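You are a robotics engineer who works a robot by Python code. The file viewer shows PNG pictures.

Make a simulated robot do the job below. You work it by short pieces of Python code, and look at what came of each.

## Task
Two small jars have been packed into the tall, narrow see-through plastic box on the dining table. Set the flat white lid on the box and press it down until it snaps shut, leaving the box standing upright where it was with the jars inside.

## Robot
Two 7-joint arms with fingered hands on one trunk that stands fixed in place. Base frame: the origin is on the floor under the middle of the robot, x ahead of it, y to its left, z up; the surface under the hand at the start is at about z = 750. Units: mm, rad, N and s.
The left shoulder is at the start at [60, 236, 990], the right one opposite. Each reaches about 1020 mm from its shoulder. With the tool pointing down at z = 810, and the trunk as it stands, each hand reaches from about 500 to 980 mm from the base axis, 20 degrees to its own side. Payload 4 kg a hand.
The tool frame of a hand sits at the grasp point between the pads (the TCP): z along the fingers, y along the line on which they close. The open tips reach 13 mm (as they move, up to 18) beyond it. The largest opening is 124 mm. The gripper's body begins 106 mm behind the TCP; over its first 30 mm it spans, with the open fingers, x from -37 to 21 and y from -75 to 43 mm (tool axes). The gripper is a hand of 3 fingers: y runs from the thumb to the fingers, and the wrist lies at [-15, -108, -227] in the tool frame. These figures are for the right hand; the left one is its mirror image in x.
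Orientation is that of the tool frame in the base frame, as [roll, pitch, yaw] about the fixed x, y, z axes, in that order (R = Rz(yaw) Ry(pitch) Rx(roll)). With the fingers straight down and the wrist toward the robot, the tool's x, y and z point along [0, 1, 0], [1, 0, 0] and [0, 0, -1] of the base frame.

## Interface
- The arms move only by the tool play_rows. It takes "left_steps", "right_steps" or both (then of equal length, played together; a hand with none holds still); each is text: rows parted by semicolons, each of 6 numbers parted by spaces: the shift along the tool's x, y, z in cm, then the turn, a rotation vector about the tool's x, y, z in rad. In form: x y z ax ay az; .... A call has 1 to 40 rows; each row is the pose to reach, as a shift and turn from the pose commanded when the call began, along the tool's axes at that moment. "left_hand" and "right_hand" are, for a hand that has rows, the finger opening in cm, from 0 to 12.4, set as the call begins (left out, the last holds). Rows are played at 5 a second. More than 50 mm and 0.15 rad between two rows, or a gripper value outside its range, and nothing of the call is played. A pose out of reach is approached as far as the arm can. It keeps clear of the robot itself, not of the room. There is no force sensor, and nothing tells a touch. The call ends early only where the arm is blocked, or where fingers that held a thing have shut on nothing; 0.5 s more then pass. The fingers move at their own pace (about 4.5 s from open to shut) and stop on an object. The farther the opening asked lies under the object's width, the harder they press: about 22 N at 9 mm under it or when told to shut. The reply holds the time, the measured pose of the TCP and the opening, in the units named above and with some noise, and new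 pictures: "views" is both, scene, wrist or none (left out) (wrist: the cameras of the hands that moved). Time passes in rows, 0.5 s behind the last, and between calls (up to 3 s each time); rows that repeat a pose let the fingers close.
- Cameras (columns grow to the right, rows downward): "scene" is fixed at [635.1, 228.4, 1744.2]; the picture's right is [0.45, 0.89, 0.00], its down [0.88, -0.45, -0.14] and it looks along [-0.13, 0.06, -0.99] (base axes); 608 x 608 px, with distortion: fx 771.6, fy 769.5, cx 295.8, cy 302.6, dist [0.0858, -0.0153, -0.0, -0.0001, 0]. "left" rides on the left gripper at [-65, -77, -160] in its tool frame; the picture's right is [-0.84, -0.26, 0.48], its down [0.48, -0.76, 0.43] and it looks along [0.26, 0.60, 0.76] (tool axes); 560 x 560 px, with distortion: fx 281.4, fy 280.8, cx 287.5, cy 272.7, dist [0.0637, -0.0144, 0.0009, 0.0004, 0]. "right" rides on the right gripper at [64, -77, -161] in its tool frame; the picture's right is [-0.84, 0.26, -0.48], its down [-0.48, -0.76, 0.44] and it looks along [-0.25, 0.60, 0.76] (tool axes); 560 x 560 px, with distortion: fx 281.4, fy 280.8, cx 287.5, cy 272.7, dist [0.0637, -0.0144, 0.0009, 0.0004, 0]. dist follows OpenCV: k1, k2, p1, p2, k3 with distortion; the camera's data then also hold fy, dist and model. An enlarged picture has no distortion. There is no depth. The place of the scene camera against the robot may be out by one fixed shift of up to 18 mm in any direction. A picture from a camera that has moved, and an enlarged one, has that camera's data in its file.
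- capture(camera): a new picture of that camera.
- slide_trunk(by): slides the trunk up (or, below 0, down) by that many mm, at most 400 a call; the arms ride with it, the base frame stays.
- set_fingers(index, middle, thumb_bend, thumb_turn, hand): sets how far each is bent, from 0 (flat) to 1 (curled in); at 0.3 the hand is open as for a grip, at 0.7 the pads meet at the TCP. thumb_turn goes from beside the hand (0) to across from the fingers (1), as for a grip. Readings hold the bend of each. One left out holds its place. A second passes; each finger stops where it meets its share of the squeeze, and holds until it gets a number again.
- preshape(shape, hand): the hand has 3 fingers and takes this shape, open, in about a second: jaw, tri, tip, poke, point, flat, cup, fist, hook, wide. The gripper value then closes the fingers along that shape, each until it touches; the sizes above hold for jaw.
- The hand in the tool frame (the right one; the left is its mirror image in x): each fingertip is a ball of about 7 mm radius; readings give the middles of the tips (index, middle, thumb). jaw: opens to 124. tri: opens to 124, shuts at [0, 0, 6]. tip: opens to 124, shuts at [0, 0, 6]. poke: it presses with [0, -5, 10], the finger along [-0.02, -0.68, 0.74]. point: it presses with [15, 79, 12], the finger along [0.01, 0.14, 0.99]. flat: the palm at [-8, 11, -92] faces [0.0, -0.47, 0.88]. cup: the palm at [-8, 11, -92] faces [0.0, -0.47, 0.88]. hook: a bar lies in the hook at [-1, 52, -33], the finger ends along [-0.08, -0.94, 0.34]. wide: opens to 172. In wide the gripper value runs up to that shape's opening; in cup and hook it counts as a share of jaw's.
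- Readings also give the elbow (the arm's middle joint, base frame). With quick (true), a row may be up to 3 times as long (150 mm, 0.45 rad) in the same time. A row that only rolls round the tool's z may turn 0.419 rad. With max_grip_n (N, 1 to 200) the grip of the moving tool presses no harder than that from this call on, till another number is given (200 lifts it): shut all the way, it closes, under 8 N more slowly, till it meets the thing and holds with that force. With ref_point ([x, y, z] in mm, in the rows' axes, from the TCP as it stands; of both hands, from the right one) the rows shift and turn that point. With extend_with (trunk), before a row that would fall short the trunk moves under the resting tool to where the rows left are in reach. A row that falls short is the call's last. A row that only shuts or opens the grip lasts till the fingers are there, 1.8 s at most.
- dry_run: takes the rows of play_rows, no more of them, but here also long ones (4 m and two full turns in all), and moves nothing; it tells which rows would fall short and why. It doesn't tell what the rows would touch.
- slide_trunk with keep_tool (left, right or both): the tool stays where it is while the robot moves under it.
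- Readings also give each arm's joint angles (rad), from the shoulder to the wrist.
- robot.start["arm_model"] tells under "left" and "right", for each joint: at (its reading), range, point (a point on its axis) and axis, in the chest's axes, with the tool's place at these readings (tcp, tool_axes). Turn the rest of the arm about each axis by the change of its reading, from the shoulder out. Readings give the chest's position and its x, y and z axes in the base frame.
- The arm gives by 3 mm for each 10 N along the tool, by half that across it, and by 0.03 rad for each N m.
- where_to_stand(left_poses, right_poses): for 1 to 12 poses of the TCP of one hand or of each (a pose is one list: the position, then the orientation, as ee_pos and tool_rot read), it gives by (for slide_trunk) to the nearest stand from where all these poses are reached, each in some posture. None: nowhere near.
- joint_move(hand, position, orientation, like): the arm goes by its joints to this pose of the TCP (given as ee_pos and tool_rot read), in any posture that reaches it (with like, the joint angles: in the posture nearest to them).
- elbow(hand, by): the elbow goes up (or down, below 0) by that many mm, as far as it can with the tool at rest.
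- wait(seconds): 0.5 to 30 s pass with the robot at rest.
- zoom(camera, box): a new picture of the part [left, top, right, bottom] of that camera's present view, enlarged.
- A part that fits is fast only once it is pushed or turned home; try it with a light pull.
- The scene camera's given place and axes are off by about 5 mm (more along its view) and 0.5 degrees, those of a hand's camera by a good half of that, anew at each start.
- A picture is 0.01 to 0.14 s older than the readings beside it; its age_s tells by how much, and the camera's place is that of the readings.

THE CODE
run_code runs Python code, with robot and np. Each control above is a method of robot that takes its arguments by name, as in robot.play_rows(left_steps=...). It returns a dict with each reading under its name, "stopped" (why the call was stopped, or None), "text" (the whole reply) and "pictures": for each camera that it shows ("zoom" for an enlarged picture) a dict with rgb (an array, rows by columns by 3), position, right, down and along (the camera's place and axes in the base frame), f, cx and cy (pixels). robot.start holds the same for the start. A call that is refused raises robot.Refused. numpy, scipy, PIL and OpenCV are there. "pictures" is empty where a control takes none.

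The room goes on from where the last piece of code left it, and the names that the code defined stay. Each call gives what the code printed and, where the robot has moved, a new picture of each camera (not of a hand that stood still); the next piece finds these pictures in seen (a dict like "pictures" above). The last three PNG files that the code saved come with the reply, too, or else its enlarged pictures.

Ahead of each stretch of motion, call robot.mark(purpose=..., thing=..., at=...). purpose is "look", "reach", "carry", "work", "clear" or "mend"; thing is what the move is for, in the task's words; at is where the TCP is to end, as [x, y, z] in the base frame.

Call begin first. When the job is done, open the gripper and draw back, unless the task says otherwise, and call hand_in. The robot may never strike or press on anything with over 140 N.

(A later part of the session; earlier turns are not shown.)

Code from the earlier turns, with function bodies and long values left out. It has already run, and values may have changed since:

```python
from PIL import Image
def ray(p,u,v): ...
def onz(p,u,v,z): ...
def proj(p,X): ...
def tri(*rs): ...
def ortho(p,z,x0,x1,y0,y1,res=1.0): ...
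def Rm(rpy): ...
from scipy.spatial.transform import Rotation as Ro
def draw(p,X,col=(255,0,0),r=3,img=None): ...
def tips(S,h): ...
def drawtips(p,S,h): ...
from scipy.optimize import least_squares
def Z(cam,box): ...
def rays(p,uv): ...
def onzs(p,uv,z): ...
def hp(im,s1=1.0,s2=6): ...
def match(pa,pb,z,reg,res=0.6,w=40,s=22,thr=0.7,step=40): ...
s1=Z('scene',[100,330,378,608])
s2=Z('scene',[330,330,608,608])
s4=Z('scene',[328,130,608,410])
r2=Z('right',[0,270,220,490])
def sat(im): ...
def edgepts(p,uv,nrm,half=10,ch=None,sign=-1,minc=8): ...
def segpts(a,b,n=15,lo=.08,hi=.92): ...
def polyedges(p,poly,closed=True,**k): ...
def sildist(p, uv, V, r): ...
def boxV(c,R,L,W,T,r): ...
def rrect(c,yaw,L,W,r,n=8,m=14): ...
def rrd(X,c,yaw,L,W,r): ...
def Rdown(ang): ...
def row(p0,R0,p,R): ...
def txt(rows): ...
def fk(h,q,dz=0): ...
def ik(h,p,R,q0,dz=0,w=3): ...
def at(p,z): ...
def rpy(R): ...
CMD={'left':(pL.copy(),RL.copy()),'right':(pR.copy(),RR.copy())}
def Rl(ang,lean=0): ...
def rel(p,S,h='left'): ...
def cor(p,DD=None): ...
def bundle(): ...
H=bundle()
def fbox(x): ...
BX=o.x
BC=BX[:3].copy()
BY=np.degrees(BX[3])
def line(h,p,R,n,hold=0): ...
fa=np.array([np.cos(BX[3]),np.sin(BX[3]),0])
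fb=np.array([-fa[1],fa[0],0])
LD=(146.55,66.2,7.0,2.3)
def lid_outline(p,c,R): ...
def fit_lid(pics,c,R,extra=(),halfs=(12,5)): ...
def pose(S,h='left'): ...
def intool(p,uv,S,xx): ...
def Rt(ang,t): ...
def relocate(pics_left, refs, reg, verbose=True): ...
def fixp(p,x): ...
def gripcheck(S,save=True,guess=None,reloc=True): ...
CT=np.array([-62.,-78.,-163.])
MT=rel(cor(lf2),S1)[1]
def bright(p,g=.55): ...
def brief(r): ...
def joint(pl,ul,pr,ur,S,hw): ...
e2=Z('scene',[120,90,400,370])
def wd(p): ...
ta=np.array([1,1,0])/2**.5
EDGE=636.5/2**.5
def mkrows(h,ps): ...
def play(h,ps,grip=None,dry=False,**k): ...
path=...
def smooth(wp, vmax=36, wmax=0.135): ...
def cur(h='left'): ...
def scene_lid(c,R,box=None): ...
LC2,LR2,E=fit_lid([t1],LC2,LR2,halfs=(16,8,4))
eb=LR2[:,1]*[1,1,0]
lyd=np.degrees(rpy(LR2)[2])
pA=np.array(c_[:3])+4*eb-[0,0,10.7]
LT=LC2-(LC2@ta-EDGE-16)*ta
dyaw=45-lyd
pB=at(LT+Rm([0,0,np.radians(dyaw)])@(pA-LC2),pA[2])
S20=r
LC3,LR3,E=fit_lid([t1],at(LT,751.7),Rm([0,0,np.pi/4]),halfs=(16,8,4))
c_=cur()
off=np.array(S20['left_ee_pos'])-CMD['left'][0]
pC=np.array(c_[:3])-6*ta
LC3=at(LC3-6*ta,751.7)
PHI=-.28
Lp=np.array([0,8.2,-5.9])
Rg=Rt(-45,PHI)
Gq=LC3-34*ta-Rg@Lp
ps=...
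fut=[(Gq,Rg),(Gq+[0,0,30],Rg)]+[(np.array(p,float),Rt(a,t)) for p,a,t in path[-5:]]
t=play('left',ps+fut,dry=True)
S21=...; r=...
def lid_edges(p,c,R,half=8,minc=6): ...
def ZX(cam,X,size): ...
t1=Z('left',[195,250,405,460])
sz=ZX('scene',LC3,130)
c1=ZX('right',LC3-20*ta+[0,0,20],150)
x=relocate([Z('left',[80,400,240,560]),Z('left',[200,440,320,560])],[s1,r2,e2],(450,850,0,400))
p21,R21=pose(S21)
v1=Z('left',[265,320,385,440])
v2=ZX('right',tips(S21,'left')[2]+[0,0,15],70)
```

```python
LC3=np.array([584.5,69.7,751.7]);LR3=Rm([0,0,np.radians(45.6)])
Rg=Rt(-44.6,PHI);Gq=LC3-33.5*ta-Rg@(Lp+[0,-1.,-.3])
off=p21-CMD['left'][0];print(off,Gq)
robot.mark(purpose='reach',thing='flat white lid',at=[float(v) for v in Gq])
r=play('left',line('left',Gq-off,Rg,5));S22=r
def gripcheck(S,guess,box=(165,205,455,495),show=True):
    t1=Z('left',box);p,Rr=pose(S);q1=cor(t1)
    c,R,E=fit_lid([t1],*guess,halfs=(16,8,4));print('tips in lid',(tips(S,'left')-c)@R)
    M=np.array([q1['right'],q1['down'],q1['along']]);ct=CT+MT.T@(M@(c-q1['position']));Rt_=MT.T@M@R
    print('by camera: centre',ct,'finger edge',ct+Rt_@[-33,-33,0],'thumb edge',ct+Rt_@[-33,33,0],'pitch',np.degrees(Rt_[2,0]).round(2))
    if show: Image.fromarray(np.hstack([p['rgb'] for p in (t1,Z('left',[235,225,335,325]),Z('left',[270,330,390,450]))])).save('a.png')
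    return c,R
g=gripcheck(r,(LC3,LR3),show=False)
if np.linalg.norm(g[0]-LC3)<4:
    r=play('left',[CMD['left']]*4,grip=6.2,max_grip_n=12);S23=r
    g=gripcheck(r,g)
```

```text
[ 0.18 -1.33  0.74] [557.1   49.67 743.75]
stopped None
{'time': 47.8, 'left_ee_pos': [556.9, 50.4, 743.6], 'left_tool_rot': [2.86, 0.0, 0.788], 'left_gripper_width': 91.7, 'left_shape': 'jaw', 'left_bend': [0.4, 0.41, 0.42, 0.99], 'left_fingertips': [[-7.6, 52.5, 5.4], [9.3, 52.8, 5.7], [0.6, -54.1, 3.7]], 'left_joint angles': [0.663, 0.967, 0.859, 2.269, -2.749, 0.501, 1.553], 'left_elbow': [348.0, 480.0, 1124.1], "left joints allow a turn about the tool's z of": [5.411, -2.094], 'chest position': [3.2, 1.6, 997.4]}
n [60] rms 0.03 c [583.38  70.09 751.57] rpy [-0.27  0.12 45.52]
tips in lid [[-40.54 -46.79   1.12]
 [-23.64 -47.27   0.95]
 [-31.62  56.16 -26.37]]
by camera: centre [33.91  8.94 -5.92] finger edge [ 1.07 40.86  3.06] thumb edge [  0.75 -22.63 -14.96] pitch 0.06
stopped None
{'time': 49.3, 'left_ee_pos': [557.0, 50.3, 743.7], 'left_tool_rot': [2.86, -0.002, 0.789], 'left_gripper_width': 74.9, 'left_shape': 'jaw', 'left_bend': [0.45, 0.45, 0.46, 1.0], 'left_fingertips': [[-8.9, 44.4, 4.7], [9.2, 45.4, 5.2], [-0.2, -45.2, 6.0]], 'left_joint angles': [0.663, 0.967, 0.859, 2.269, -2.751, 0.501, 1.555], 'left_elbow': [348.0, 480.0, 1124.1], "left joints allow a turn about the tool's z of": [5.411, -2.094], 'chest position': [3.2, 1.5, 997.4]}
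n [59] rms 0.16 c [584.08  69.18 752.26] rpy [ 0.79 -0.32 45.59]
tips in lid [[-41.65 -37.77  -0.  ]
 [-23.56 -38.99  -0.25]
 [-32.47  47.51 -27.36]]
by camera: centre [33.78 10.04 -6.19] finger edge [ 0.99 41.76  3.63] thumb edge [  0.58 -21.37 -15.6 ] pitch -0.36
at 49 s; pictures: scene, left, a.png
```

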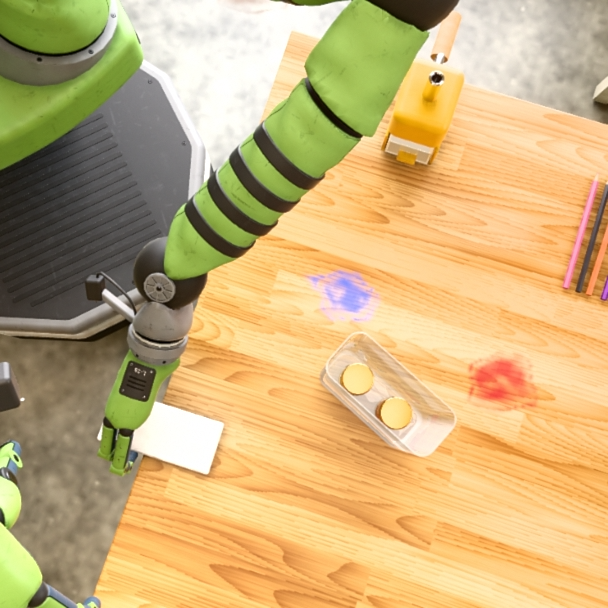

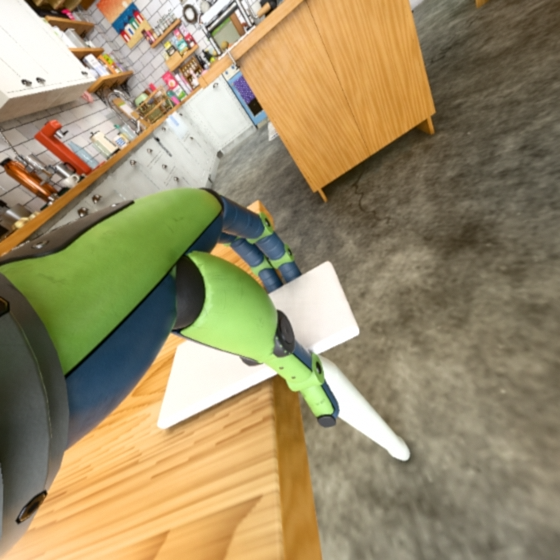

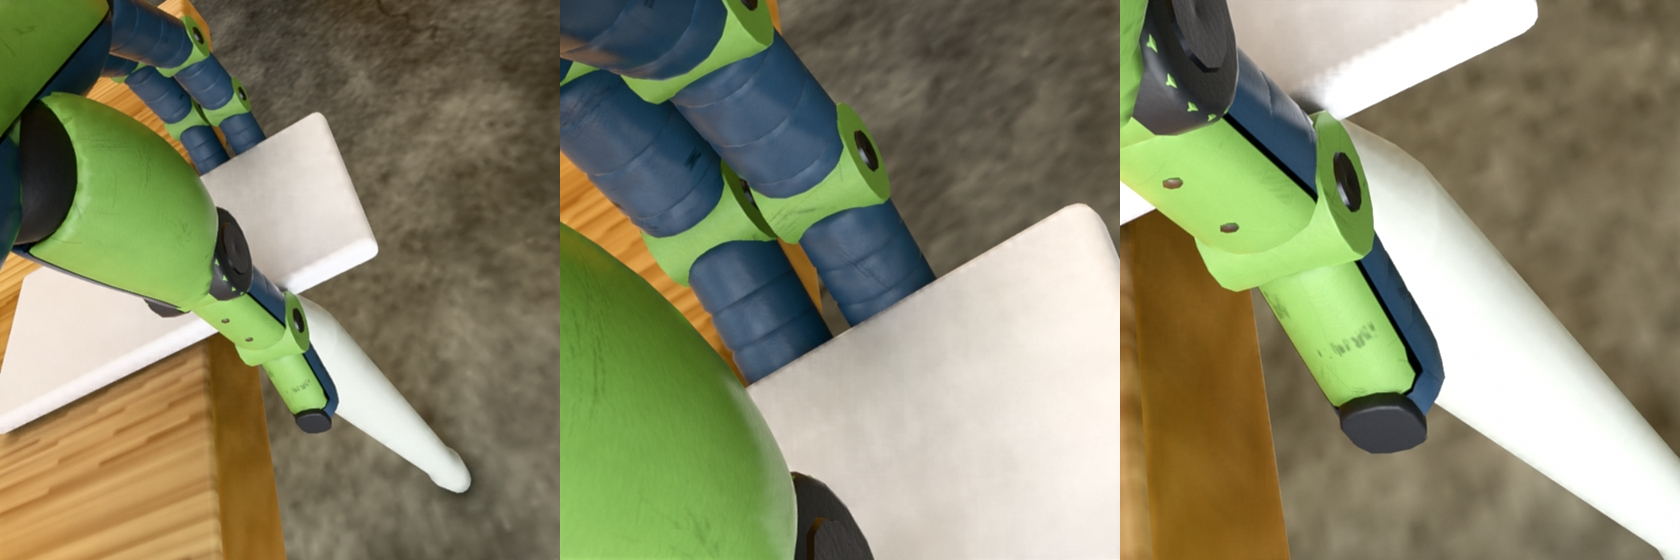

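```python
def fit_lid(pics,c,R,extra=(),halfs=(12,5)):
    for half in halfs:
        E=[(p,lid_edges(p,c,R,half)) for p in pics];E=[e for e in E if len(e[1])]+list(extra)
        def f(x): return np.concatenate([sildist(cor(p),uv,boxV(c+x[:3],Ro.from_rotvec(x[3:]/100).as_matrix()@R,*LD),LD[3]) for p,uv in E]+[x*.003])
        o=least_squares(f,np.zeros(6),loss='soft_l1',f_scale=.1);o=least_squares(f,o.x,loss='cauchy',f_scale=.06);c=c+o.x[:3];R=Ro.from_rotvec(o.x[3:]/100).as_matrix()@R
    print('n',[len(e[1]) for e in E],'med',np.median(abs(o.fun)).round(3),'out',int((abs(o.fun)>.2).sum()),'c',c,'rpy',np.degrees(rpy(R)))
    return c,R,E
BOXL=(140,215,400,475)
g=gripcheck(S23,g,BOXL,False)
robot.mark(purpose='carry',thing='flat white lid',at=[float(v) for v in at(BC-33*fa+6*fb,946)])
p0,R0=CMD['left']
r=play('left',line('left',p0+[0,0,4.5]+1*ta,R0,2));g=gripcheck(r,(g[0]+[0,0,4],g[1]),BOXL,False)
r=robot.wait(seconds=1.0);brief(r);S24=r;g=gripcheck(r,g,BOXL)
```

```text
n [74] med 0.008 out 1 c [584.19  69.1  752.14] rpy [ 0.68 -0.4  45.62]
tips in lid [[-41.69 -37.61   0.1 ]
 [-23.6  -38.84  -0.18]
 [-32.5   47.72 -27.11]]
by camera: centre [33.8  10.15 -6.04] finger edge [ 1.02 41.89  3.77] thumb edge [  0.58 -21.29 -15.34] pitch -0.45
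stopped None
{'time': 50.2, 'left_ee_pos': [557.0, 51.7, 748.8], 'left_tool_rot': [2.86, 0.0, 0.788], 'left_gripper_width': 74.9, 'left_shape': 'jaw', 'left_bend': [0.45, 0.45, 0.46, 1.0], 'left_fingertips': [[-8.9, 44.4, 4.7], [9.2, 45.4, 5.2], [-0.2, -45.2, 6.0]], 'left_joint angles': [0.689, 0.977, 0.897, 2.267, -2.688, 0.504, 1.484], 'left_elbow': [346.1, 487.2, 1121.5], "left joints allow a turn about the tool's z of": [5.411, -2.094], 'chest position': [1.1, 0.5, 996.2]}
n [74] med 0.012 out 1 c [585.07  70.99 757.44] rpy [ 0.78  0.21 45.62]
tips in lid [[-42.68 -37.32  -0.46]
 [-24.59 -38.57  -0.58]
 [-33.18  47.96 -27.74]]
by camera: centre [33.81  9.99 -5.77] finger edge [ 1.02 41.8   3.76] thumb edge [  0.6  -21.35 -15.43] pitch 0.11
51.2 [557.4, 50.6, 748.4] 74.9 [0.45, 0.45, 0.46, 1.0] [[-8.9, 44.4, 4.7], [9.2, 45.4, 5.2], [-0.2, -45.2, 6.0]]
n [74] med 0.01 out 1 c [584.92  71.19 756.81] rpy [ 0.89  0.19 45.65]
tips in lid [[-43.21 -38.61  -0.15]
 [-25.12 -39.85  -0.23]
 [-33.71  46.62 -27.57]]
by camera: centre [33.82 10.02 -5.71] finger edge [ 1.04 41.85  3.82] thumb edge [  0.6  -21.31 -15.35] pitch 0.09
at 51 s; pictures: scene, left, a.png
```

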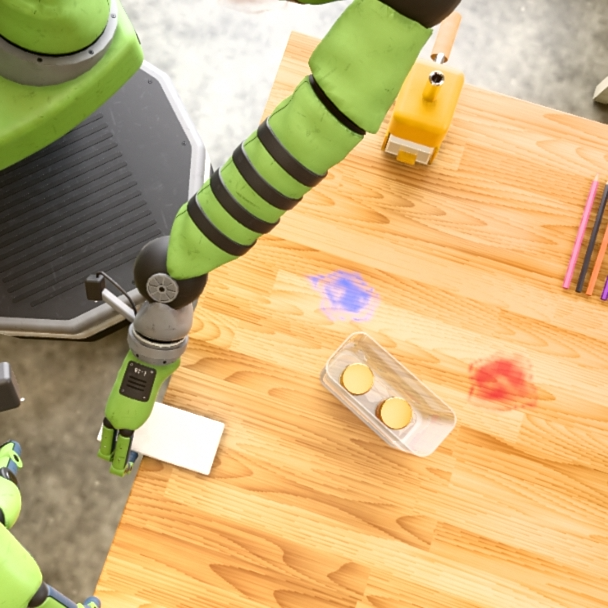

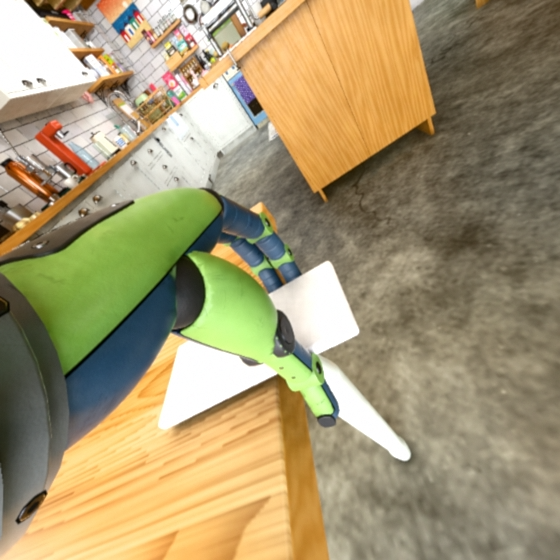

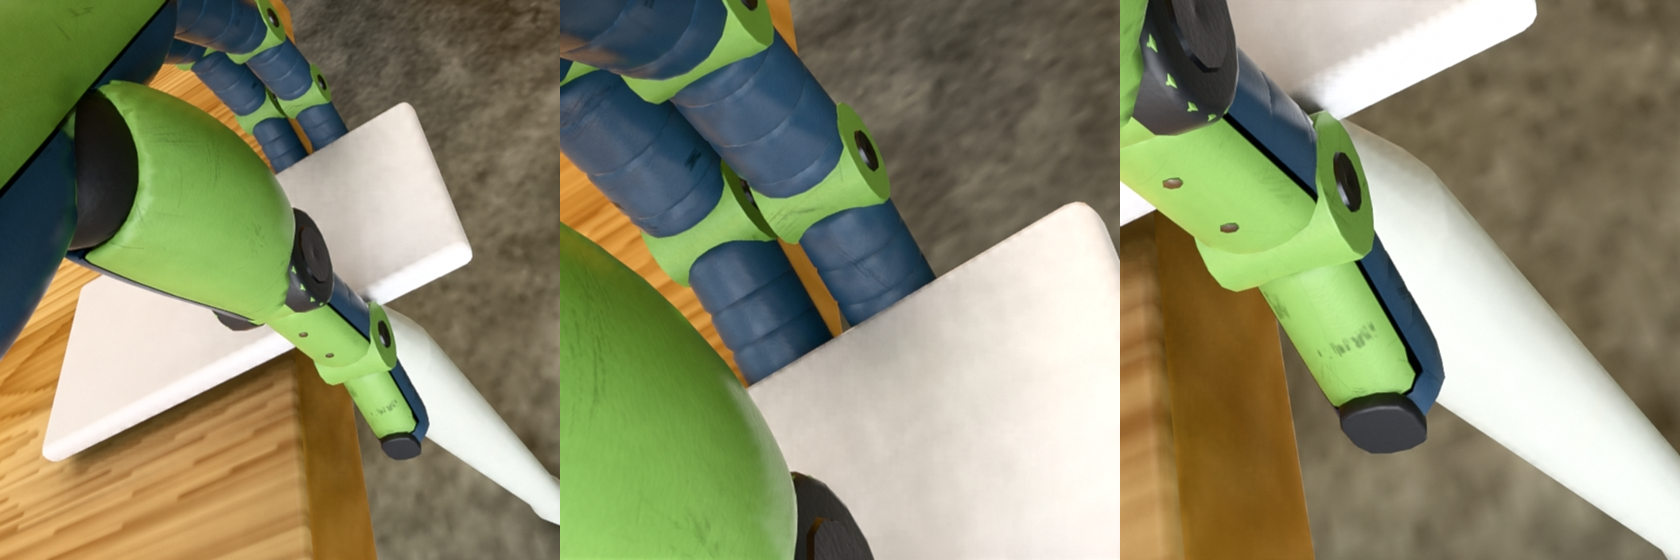

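```python
p24,R24=pose(S24)
Lt=np.array([33.8,10.0,-5.7]);LRt=R24.T@g[1]
RB=Rm([0,0,BX[3]]);Rp=RB@LRt.T;ZL=BC[2]+4.2
Pp=at(BC,ZL)-Rp@Lt;off=p24-CMD['left'][0]
ya=np.degrees(np.arctan2(Rp[1,1],Rp[0,1]));ti=-np.arcsin(Rp[2,1]);print(Pp,ya,ti,off)
c_=cur()
ps=smooth([c_,[c_[0],c_[1]+3,800,c_[3],c_[4]],[553,105,895,-51,PHI],[560,190,985,-59,PHI],[605,285,1003,-66,ti],[*(Pp-off+[0,0,42]),ya,ti],[*(Pp-off+[0,0,12]),ya,ti]],vmax=30)
t=play('left',ps+[(Pp-off-[0,0,5],Rp)],dry=True);print(len(ps),t)
if t.startswith('every'):
    robot.mark(purpose='carry',thing='flat white lid',at=[float(v) for v in Pp])
    r=play('left',ps);S25=r;p,Rr=pose(r);g=gripcheck(r,(p+Rr@Lt,Rr@LRt),BOXL,False)
    w1=Z('left',[120,215,465,560]);sz=ZX('scene',BC,170)
    Image.fromarray(np.hstack([w1['rgb'],sz['rgb'][:560]])).save('a.png')
```

```text
[632.38 320.72 945.2 ] -69.45099748153703 -0.29704835006953473 [-0.23 -1.11  0.88]
19 every row is in reach
left fingertips at the last pose, as now bent (base frame): [[641.0, 276.0, 949.0], [657.0, 282.0, 949.0], [618.0, 359.0, 922.0]]
stopped None
{'time': 56.0, 'left_ee_pos': [632.7, 321.7, 957.1], 'left_tool_rot': [2.845, -0.005, 0.36], 'left_gripper_width': 74.7, 'left_shape': 'jaw', 'left_bend': [0.46, 0.45, 0.46, 0.99], 'left_fingertips': [[-8.9, 44.4, 4.7], [9.1, 45.3, 6.0], [-0.2, -45.9, 5.4]], 'left_joint angles': [0.641, 0.459, 0.421, 1.578, -2.646, -1.035, 1.36], 'left_elbow': [234.4, 456.3, 1279.6], "left joints allow a turn about the tool's z of": [4.538, -1.222], 'chest position': [1.0, 0.8, 996.7]}
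n [47] med 0.044 out 13 c [665.04 329.28 964.44] rpy [-2.61 -2.41 26.4 ]
tips in lid [[-45.56 -35.23   1.42]
 [-27.82 -38.19  -0.36]
 [-29.26  50.78 -22.42]]
by camera: centre [32.91  8.45 -4.98] finger edge [ 3.28 43.    5.29] thumb edge [ -3.09 -20.63 -11.02] pitch -3.68
at 56 s; pictures: scene, left, a.png
```

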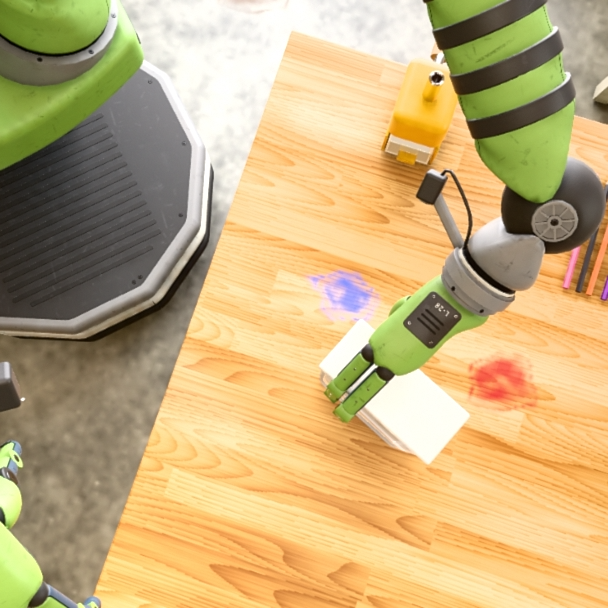

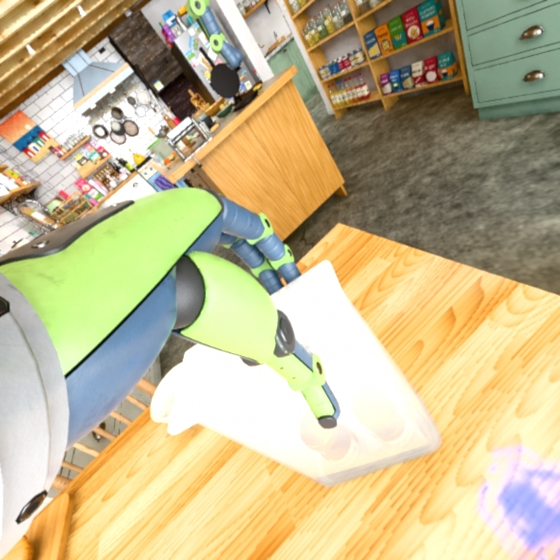

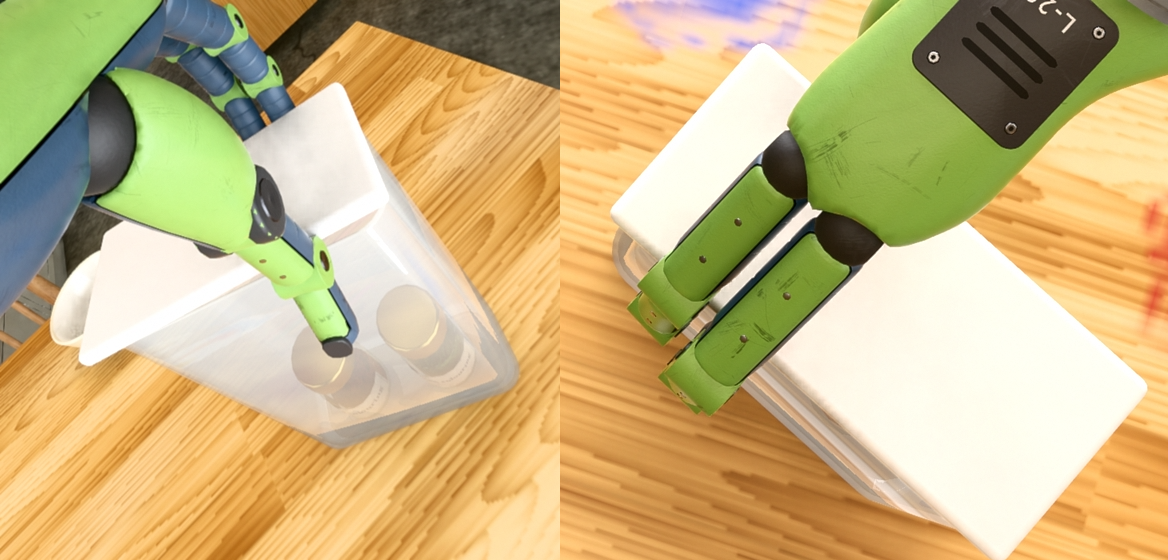

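```python
def reloc2(): return relocate([Z('left',[370,250,560,440]),Z('left',[60,420,200,560]),Z('left',[200,440,320,560]),Z('left',[360,440,480,560])],[s1,s2,s4,e2],(400,1000,0,650))
x=reloc2();p25,R25=pose(S25);g0=(p25+R25@Lt,R25@LRt);print(g0[0],np.degrees(rpy(g0[1])))
q1=fixp(Z('left',BOXL),x)
c,R,E=fit_lid([sz],*g0,halfs=(10,4))
c2,R2,E=fit_lid([q1],c,R,halfs=(5,3,2))
c3,R3_,E=fit_lid([sz,q1],c,R,halfs=(4,3))
print('box',BC,BY)
Pr,_=rrect(BX[:3],*BX[3:7]);Pb=Pr.copy();Pb[:,2]=H
w2=fixp(Z('left',[295,250,405,360]),x);w3=fixp(Z('left',[140,360,250,470]),x)
Image.fromarray(np.hstack([draw(p,np.vstack([Pr,Pb]),r=1) for p in (fixp(w1,x),w2,w3)])).save('a.png')
```

```text
reloc 116 [ 0.19 -1.56  1.25  2.    0.41 -0.73] 0.179
[667.08 326.2  965.64] [ 0.03  0.03 21.07]
n [98] med 0.005 out 10 c [666.   327.34 964.  ] rpy [ 0.61  4.42 21.61]
n [63] med 0.023 out 1 c [666.17 327.59 963.5 ] rpy [-0.28  3.75 21.45]
n [90, 65] med 0.037 out 25 c [665.98 327.47 963.49] rpy [-0.27  3.66 21.51]
box [666.75 325.24 949.56] 21.084153210194795
at 56 s; pictures: a.png
```

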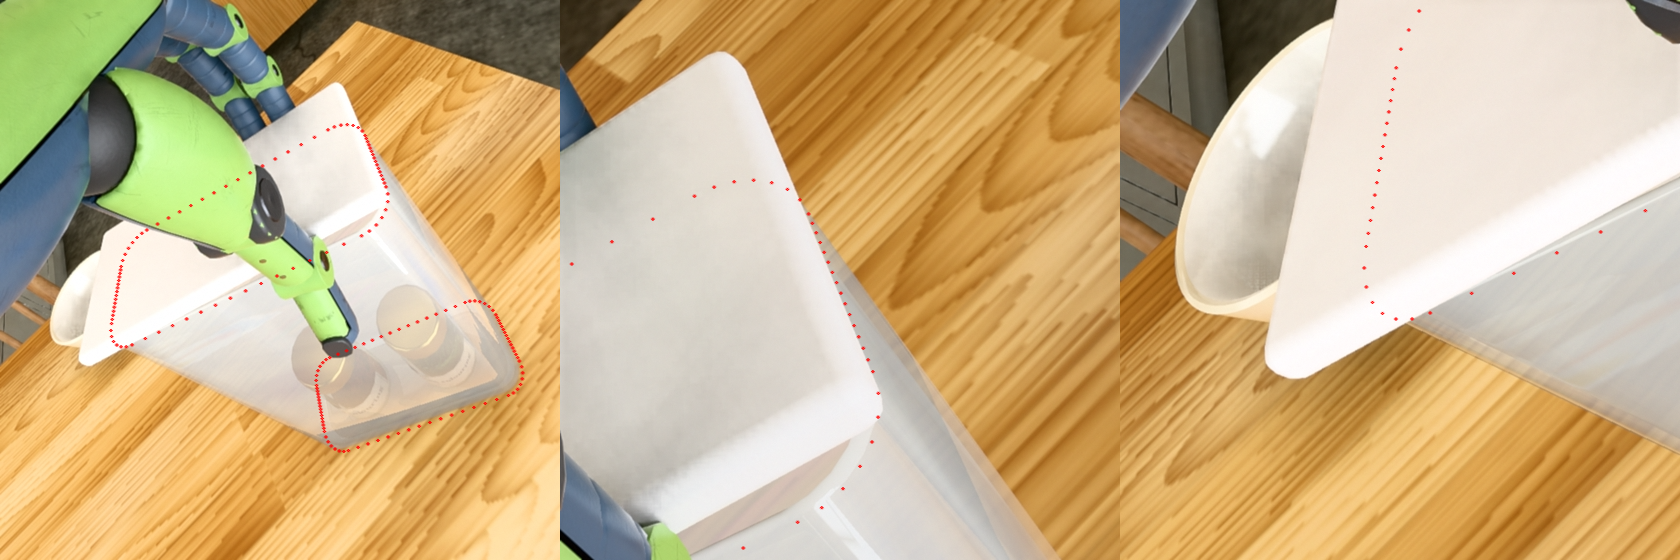

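```python
def correct(c,R,zt):
    dR=RB@R.T;p0,R0=CMD['left'];return at(BC,zt)+dR@(p0-c),dR@R0
pn,Rn=correct(c3,R3_,ZL+3)
r=play('left',line('left',pn,Rn,4));S26=r
def measure(guess,left=True):
    global sz,q1,x
    sz=ZX('scene',BC,170);c,R,E=fit_lid([sz],*guess,halfs=(10,4))
    if left:
        x=reloc2();q1=fixp(Z('left',BOXL),x)
        fit_lid([q1],c,R,halfs=(5,3,2));c,R,E=fit_lid([sz,q1],c,R,halfs=(4,3))
    print('offset in box axes',(c-BC)@RB,'deg',np.degrees(rpy(RB.T@R)))
    return c,R
g=measure((at(BC,ZL+3),RB))
w2=fixp(Z('left',[295,250,405,360]),x);w3=fixp(Z('left',[140,350,250,460]),x)
Image.fromarray(np.hstack([draw(p,Pr,r=1)[:560] for p in (cor(sz),w2,w3)])).save('a.png')
```

```text
stopped None
{'time': 57.1, 'left_ee_pos': [633.6, 319.8, 948.6], 'left_tool_rot': [2.852, -0.063, 0.351], 'left_gripper_width': 74.7, 'left_shape': 'jaw', 'left_bend': [0.46, 0.45, 0.46, 0.99], 'left_fingertips': [[-8.9, 44.4, 4.7], [9.1, 45.3, 6.0], [-0.2, -45.9, 5.4]], 'left_joint angles': [0.649, 0.449, 0.429, 1.62, -2.635, -0.979, 1.29], 'left_elbow': [232.1, 456.6, 1283.1], "left joints allow a turn about the tool's z of": [4.538, -1.222], 'chest position': [1.0, 0.8, 996.7]}
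n [94] med 0.004 out 17 c [666.77 324.25 956.71] rpy [ 0.57  0.47 21.07]
reloc 105 [ 1.91  0.21  0.23  0.81 -0.33 -0.29] 0.25
n [40] med 0.005 out 5 c [666.54 325.34 957.28] rpy [-0.59  0.34 20.75]
n [80, 43] med 0.029 out 31 c [666.73 324.27 956.73] rpy [-0.16  0.17 21.03]
offset in box axes [-0.37 -0.9   7.17] deg [-0.16  0.17 -0.06]
at 57 s; pictures: scene, left, a.png
```

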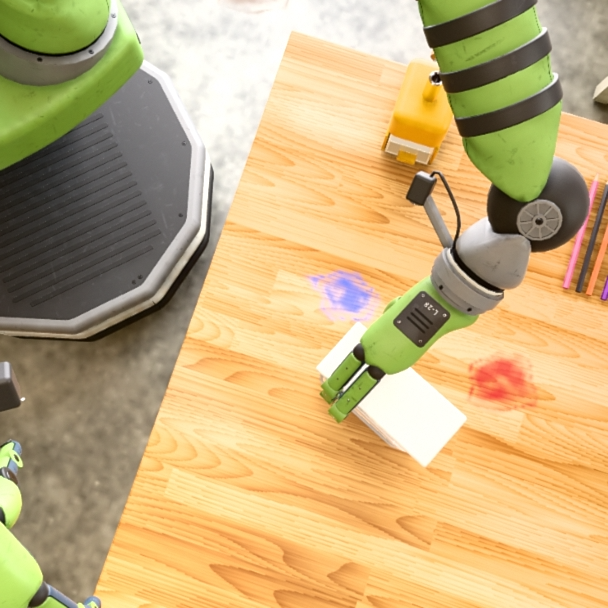

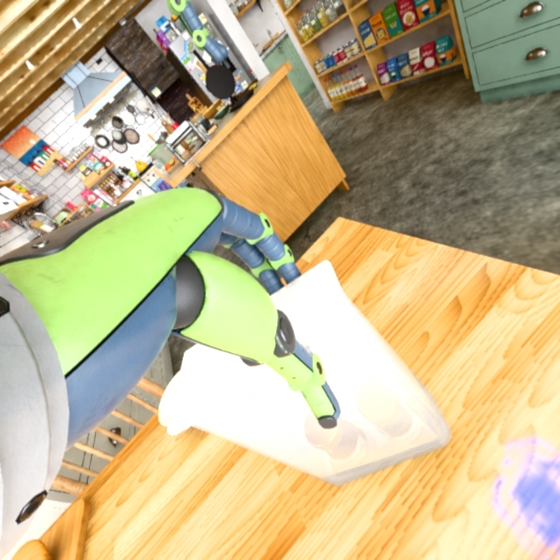

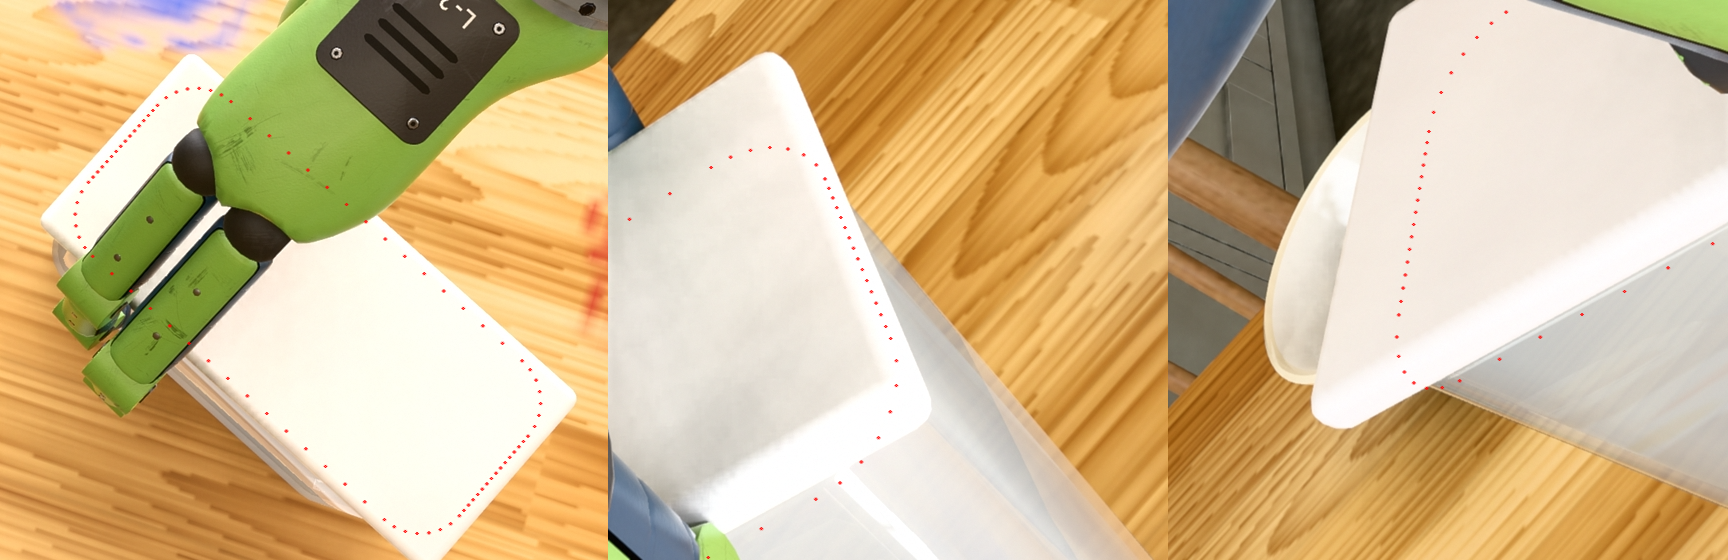

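```python
p0,R0=CMD['left'];d=.3*fa+.6*fb
r=play('left',[(p0+d-[0,0,1.5],R0),(p0+d-[0,0,3.5],R0),(p0+d-[0,0,5],R0)]);S27=r
print(np.array(r['left_ee_pos'])-CMD['left'][0],np.array(S26['left_ee_pos'])-p0)
g=measure((at(BC,ZL),RB))
w2=fixp(Z('left',[295,250,405,360]),x);w3=fixp(Z('left',[140,350,250,460]),x);w1=fixp(Z('left',[120,215,465,560]),x)
Image.fromarray(np.hstack([draw(w1,Pb,r=1),w2['rgb'],w3['rgb']])).save('a.png')
```

```text
stopped None
{'time': 57.9, 'left_ee_pos': [634.2, 319.4, 946.6], 'left_tool_rot': [2.849, -0.065, 0.351], 'left_gripper_width': 75.9, 'left_shape': 'jaw', 'left_bend': [0.46, 0.45, 0.42, 1.0], 'left_fingertips': [[-7.3, 43.5, 4.8], [9.1, 45.3, 6.0], [0.6, -44.9, 6.5]], 'left_joint angles': [0.653, 0.45, 0.429, 1.625, -2.632, -0.976, 1.281], 'left_elbow': [230.9, 459.3, 1280.5], "left joints allow a turn about the tool's z of": [4.538, -1.222], 'chest position': [2.1, 0.8, 997.6]}
[ 0.31 -1.35  4.09] [-0.22 -0.28  1.09]
n [97] med 0.004 out 29 c [667.21 322.21 971.84] rpy [ 4.14  8.62 22.01]
reloc 106 [ 0.68  0.07  0.9   1.81 -1.78 -1.18] 0.308
n [10] med 0.005 out 2 c [656.92 333.01 975.3 ] rpy [18.72  4.23 26.89]
n [90, 2] med 0.006 out 21 c [667.23 322.01 973.14] rpy [ 4.4   9.06 22.08]
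offset in box axes [-0.71 -3.18 23.58] deg [4.4  9.06 0.99]
at 58 s; pictures: scene, a.png
```

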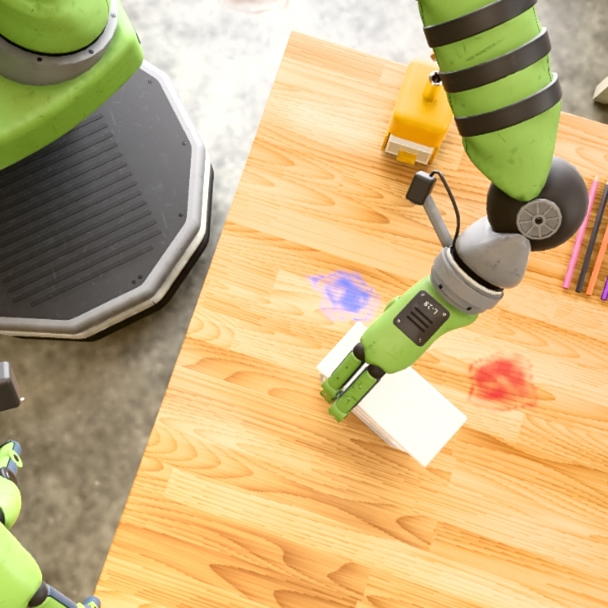

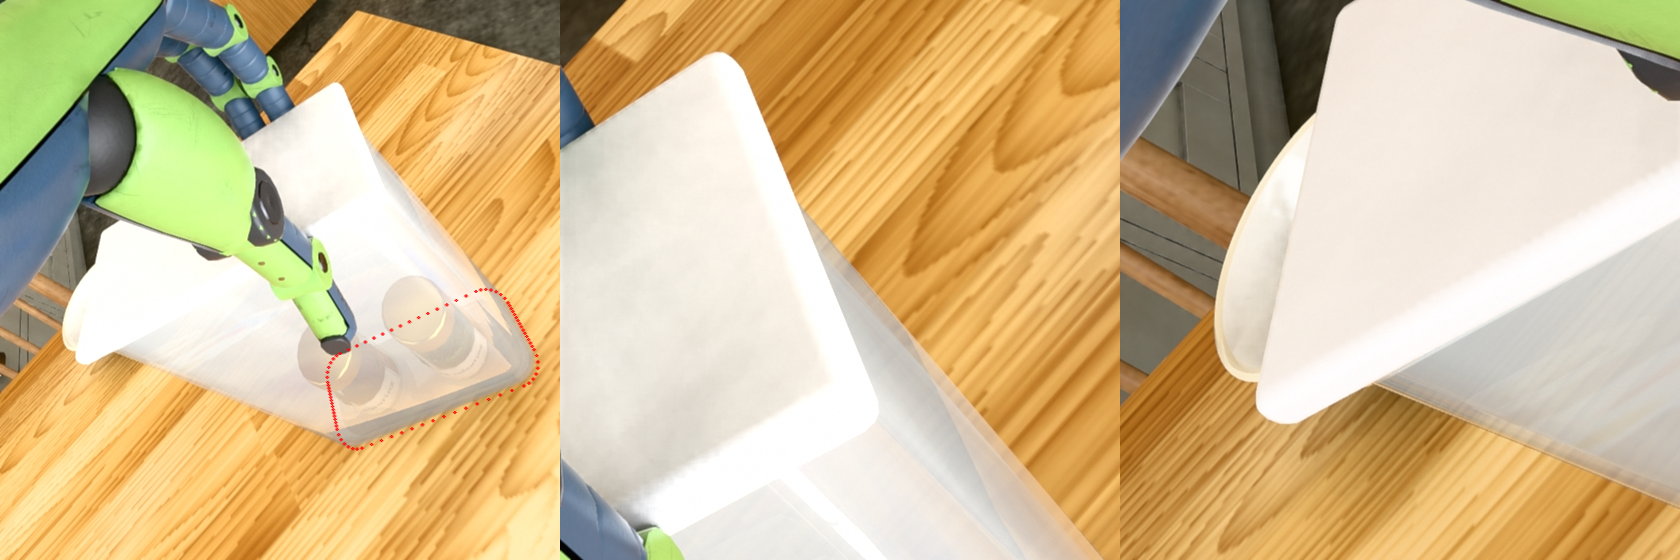

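```python
def flatfit(z,c=None):
    global sz
    sz=ZX('scene',BC,170);c=at(BC if c is None else c,z);yaw=BX[3]
    for half in (10,4):
        R=Rm([0,0,yaw]);e=lid_edges(sz,c,R,half);L=(onzs(cor(sz),e,z)-c)@R
        e=e[~((L[:,1]<-30)&(L[:,0]>-68)&(L[:,0]<52))]
        f=lambda x:sildist(cor(sz),e,boxV(np.array([x[0],x[1],z]),Rm([0,0,x[2]]),LD[0]*x[3],LD[1]*x[3],*LD[2:]),LD[3])
        o=least_squares(f,[c[0],c[1],yaw,1],loss='soft_l1',f_scale=.05);c=np.array([o.x[0],o.x[1],z]);yaw=o.x[2]
    print('scene: n',len(e),'med',np.median(abs(o.fun)).round(3),'offset',(c-BC)@RB,'yaw',np.degrees(yaw-BX[3]).round(2),'z by size',round(z+(o.x[3]-1)*790,2))
    return c,Rm([0,0,yaw])
g=flatfit(954.8);c,R,E=fit_lid([q1],*g,halfs=(5,3,2))
if np.linalg.norm((g[0]-BC)[:2])<1.6:
    p0,R0=CMD['left']
    robot.mark(purpose='clear',thing='flat white lid',at=[float(v) for v in p0+[0,0,55]])
    r=play('left',[(p0+[0,0,2.6],R0)]*3,grip=8.8)
    g=flatfit(954.8)
```

```text
scene: n 77 med 0.027 offset [-0.28 -0.38  5.24] yaw -0.34 z by size 955.55
n [54] med 0.026 out 6 c [666.67 325.11 956.22] rpy [-0.33  0.05 20.63]
stopped None
{'time': 59.1, 'left_ee_pos': [633.5, 318.5, 947.5], 'left_tool_rot': [2.85, -0.063, 0.349], 'left_gripper_width': 88.4, 'left_shape': 'jaw', 'left_bend': [0.42, 0.42, 0.42, 0.99], 'left_fingertips': [[-8.0, 51.1, 4.9], [9.6, 51.0, 5.4], [-0.1, -51.7, 4.0]], 'left_joint angles': [0.651, 0.45, 0.426, 1.621, -2.634, -0.979, 1.283], 'left_elbow': [230.9, 459.3, 1280.5], "left joints allow a turn about the tool's z of": [4.538, -1.222], 'chest position': [2.4, 1.0, 997.5]}
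scene: n 77 med 0.011 offset [ 0.03 -0.43  5.24] yaw -0.33 z by size 955.57
at 59 s; pictures: scene, left, 295_zoom.png, 298_zoom.png
```

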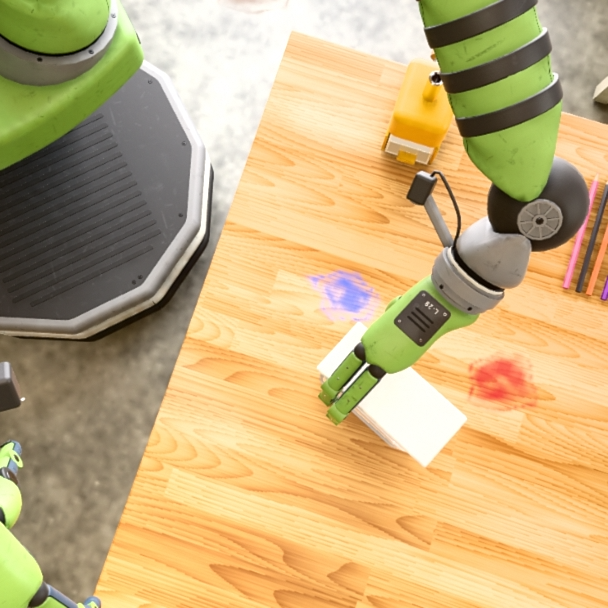

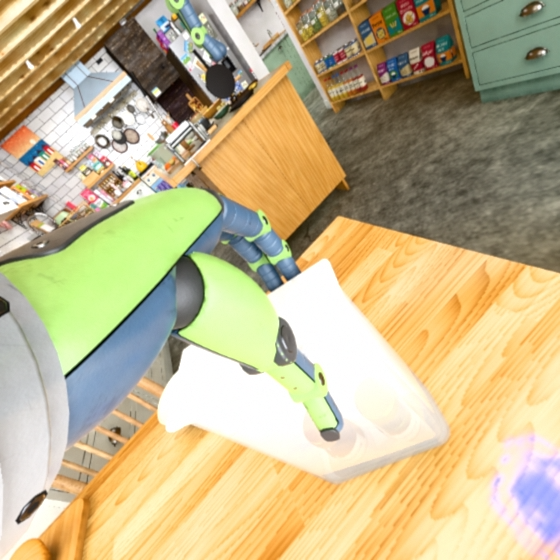

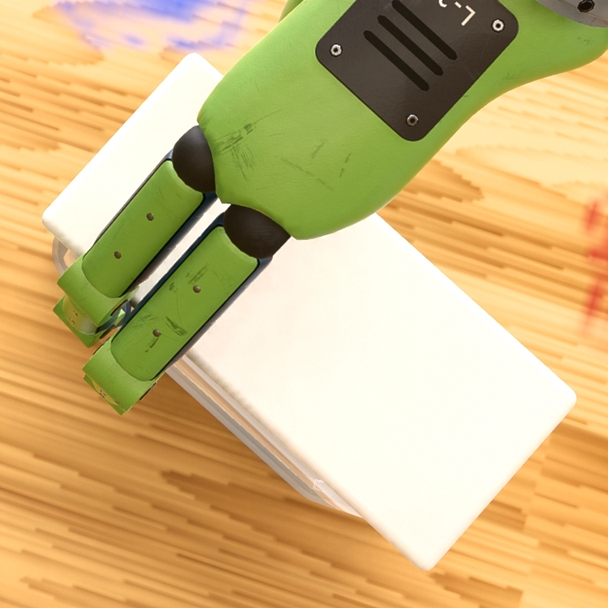

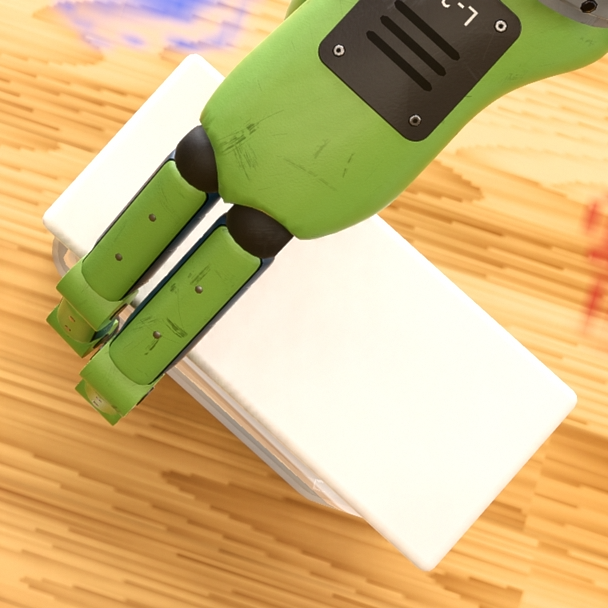

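```python
SZ0=sz;x=reloc2();q1=fixp(Z('left',BOXL),x);G0=fit_lid([q1],*g,halfs=(5,3,2))[:2];Pgrip,Rgrip=CMD['left']
p0,R0=CMD['left'];Rf=Rt(BY-90,-.28);pf=at(BC+15*fb,1012)
robot.mark(purpose='reach',thing='flat white lid',at=[float(v) for v in at(pf,945)])
ps=[(p0+[0,0,5],R0),(p0+[0,0,22]+3*fa,R0),(p0+[0,0,45]+14*fa+2*fb,Rf),(at(pf-6*fa-4*fb,1007),Rf),(pf,Rf)]
r=play('left',ps,max_grip_n=200)
r=robot.preshape(shape='fist',hand='left');S28=r;brief(r)
g=flatfit(954.8)
f1=Z('left',[130,150,360,380]);Image.fromarray(np.hstack([drawtips(cor(f1),r,'left'),sz['rgb'][:560]])).save('a.png')
```

```text
reloc 104 [ 1.19 -0.76  1.62  1.5   0.05 -0.58] 0.336
n [42] med 0.016 out 4 c [666.76 325.43 956.31] rpy [-0.45  0.19 20.64]
stopped None
{'time': 60.5, 'left_ee_pos': [660.2, 337.8, 1013.3], 'left_tool_rot': [2.864, -0.002, 0.366], 'left_gripper_width': 86.9, 'left_shape': 'jaw', 'left_bend': [0.42, 0.42, 0.43, 0.99], 'left_fingertips': [[-8.0, 51.1, 4.9], [9.6, 51.0, 5.4], [-0.4, -50.5, 4.2]], 'left_joint angles': [0.524, 0.471, 0.325, 1.372, -2.67, -1.178, 1.478], 'left_elbow': [251.6, 441.1, 1281.6], "left joints allow a turn about the tool's z of": [1.222, -1.222], 'chest position': [2.5, 1.0, 997.2]}
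62.1 [661.2, 336.8, 1012.8] 0.1 [0.97, 0.96, 0.37, 0.83] [[-2.9, -11.1, -64.2], [9.0, -13.6, -63.9], [-24.6, 36.8, -23.7]]
scene: n 71 med 0.005 offset [ 0.02 -0.42  5.24] yaw -0.33 z by size 955.54
at 62 s; pictures: scene, left, a.png
```

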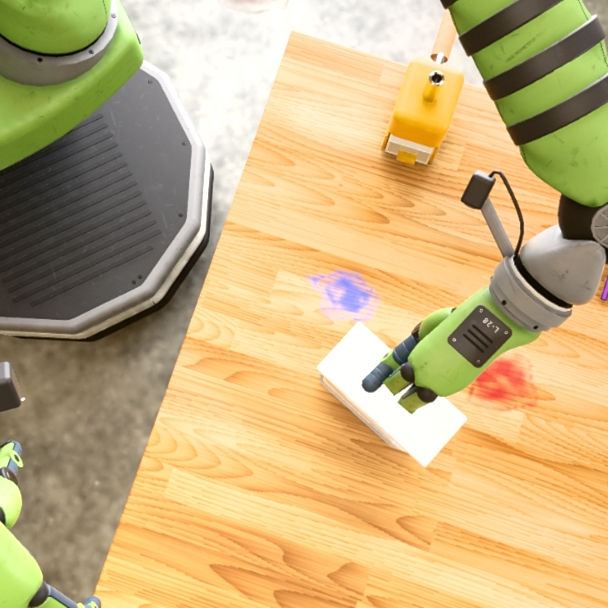

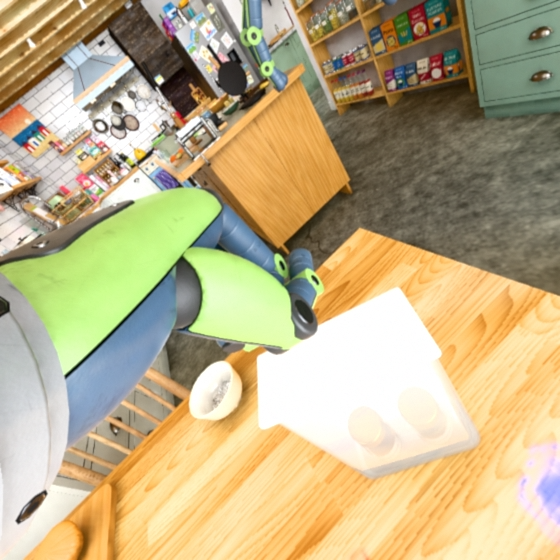

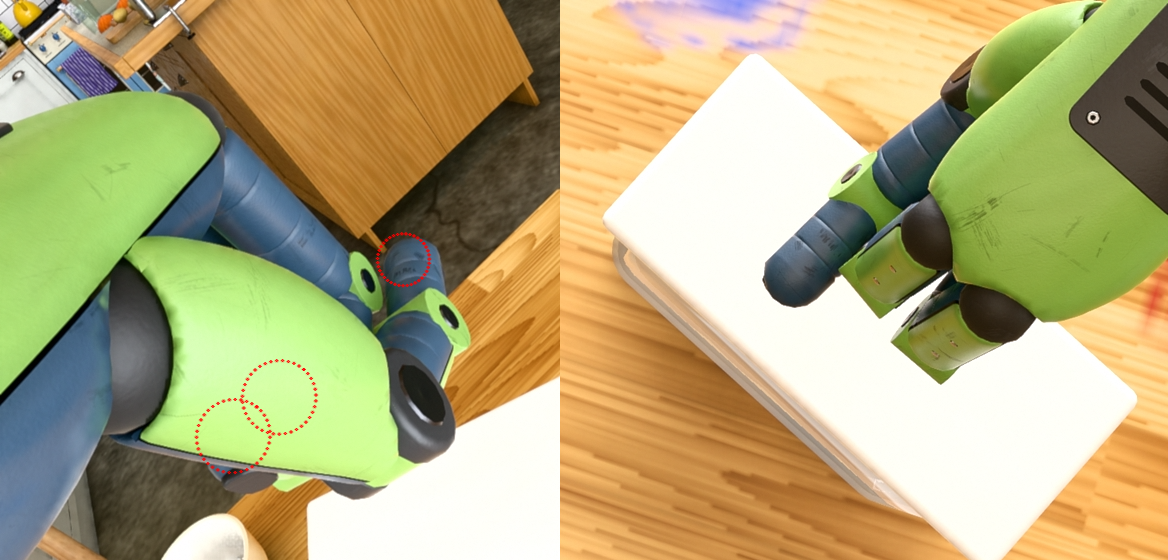

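```python
x=reloc2();F=fixp(f1,x);p28,R28=pose(S28)
for n,a,b in (('thIP',(449,316),(290,175)),('thMCP',(423,397),(398,77)),('idxPIP',(367,284),(287,262)),('thTip',(414,263),(233,278))):
    X,e=tri(ray(F,*a),ray(cor(sz),*b));print(n,X,(X-p28)@R28,(X-BC)@RB,e)
f2=Z('left',[200,235,340,375]);s9=Z('scene',[350,315,460,425]);Image.fromarray(np.hstack([f2['rgb'],s9['rgb'][:560]])).save('a.png')
```

```text
reloc 127 [ 1.17 -0.86  1.25  1.56 -0.98  0.1 ] 0.116
thIP [ 632.06  325.11 1046.3 ] [-31.26   9.65 -32.22] [-32.42  12.36  96.75] [0.1, 0.1]
thMCP [ 623.37  358.64 1061.51] [-27.27 -19.28 -56.26] [-28.46  46.77 111.96] [0.7, 0.7]
idxPIP [ 651.95  314.07 1054.14] [-16.63  28.56 -34.92] [-17.83  -5.1  104.59] [1.2, 1.2]
thTip [ 648.17  300.34 1044.24] [-25.12  36.88 -22.28] [-26.29 -16.55  94.68] [0.4, 0.4]
at 62 s; pictures: a.png
```

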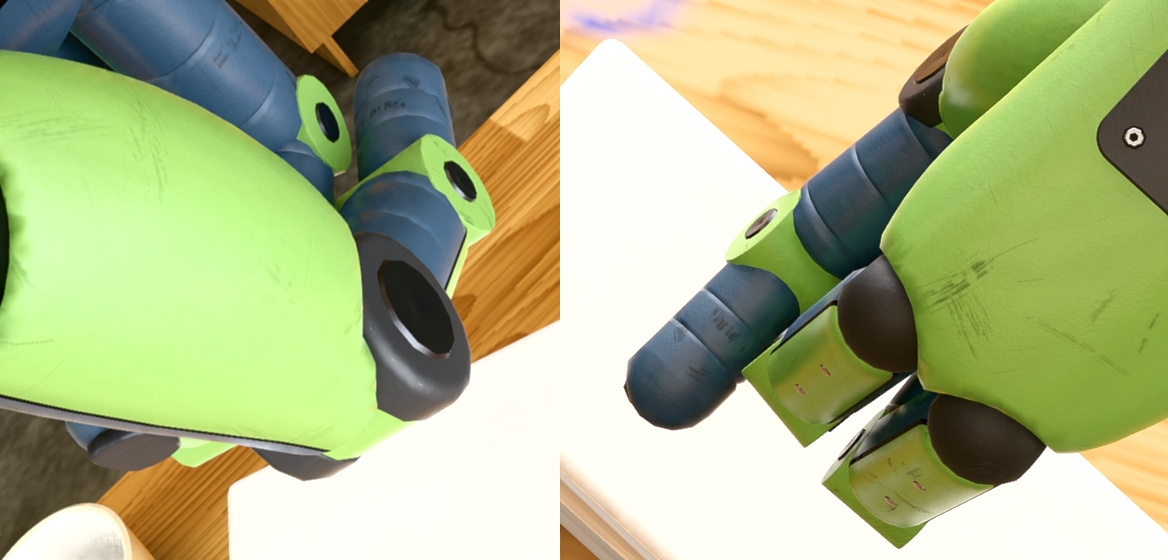

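```python
off=p28-CMD['left'][0]
Rf2=Ro.from_rotvec(fb*.12).as_matrix()@Rf
K=np.array([[-23.5,11,-27.],[-24.6,36.8,-23],[13,33,-27.5]]);rad=np.array([9,9.5,9])
Kw=K@Rf2.T;print(Kw@RB)
cen=(Kw[0]+Kw[2])/2
Pc=at(BC-cen,959.7-(Kw[:,2]-rad).min());print(Pc,off)
robot.mark(purpose='work',thing='flat white lid',at=[float(v) for v in Pc])
ps=line('left',Pc-off+[0,0,4],Rf2,6)+[(Pc-off-[0,0,d],Rf2) for d in (-1,2,5,8,9)]
t=play('left',ps+[(Pc-off-[0,0,25],Rf2)],dry=True);print(t)
if t.startswith('every'):
    r=play('left',ps);S29=r;print('give',np.array(r['left_ee_pos'])-off-CMD['left'][0])
    g=flatfit(954.8);f1=Z('left',[100,180,480,560])
    Image.fromarray(np.hstack([draw(cor(f1),Pb,r=1),sz['rgb'][:560]])).save('a.png')
```

```text
[[-19.86  -3.11  31.59]
 [-20.56 -29.01  34.99]
 [ 17.16 -24.12  33.74]]
[663.11 338.42 937.11] [-0.16 -2.43  0.8 ]
every row is in reach
left fingertips at the last pose, as now bent (base frame): [[657.0, 368.0, 972.0], [667.0, 373.0, 969.0], [654.0, 305.0, 948.0]]
stopped None
{'time': 64.9, 'left_ee_pos': [661.6, 339.3, 938.9], 'left_tool_rot': [2.854, 0.121, 0.36], 'left_gripper_width': 0.1, 'left_shape': 'fist', 'left_bend': [0.97, 1.0, 0.37, 0.85], 'left_fingertips': [[-1.6, -9.3, -65.9], [9.4, -12.3, -71.3], [-22.8, 36.8, -26.3]], 'left_joint angles': [0.475, 0.597, 0.19, 1.347, -2.606, -1.21, 1.433], 'left_elbow': [292.6, 443.8, 1247.3], "left joints allow a turn about the tool's z of": [1.222, -1.396], 'chest position': [0.5, 1.2, 997.7]}
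give [-1.51  0.88 10.79]
scene: n 70 med 0.003 offset [ 0.53 -2.27  5.24] yaw -0.36 z by size 955.52
at 65 s; pictures: scene, left, a.png
```

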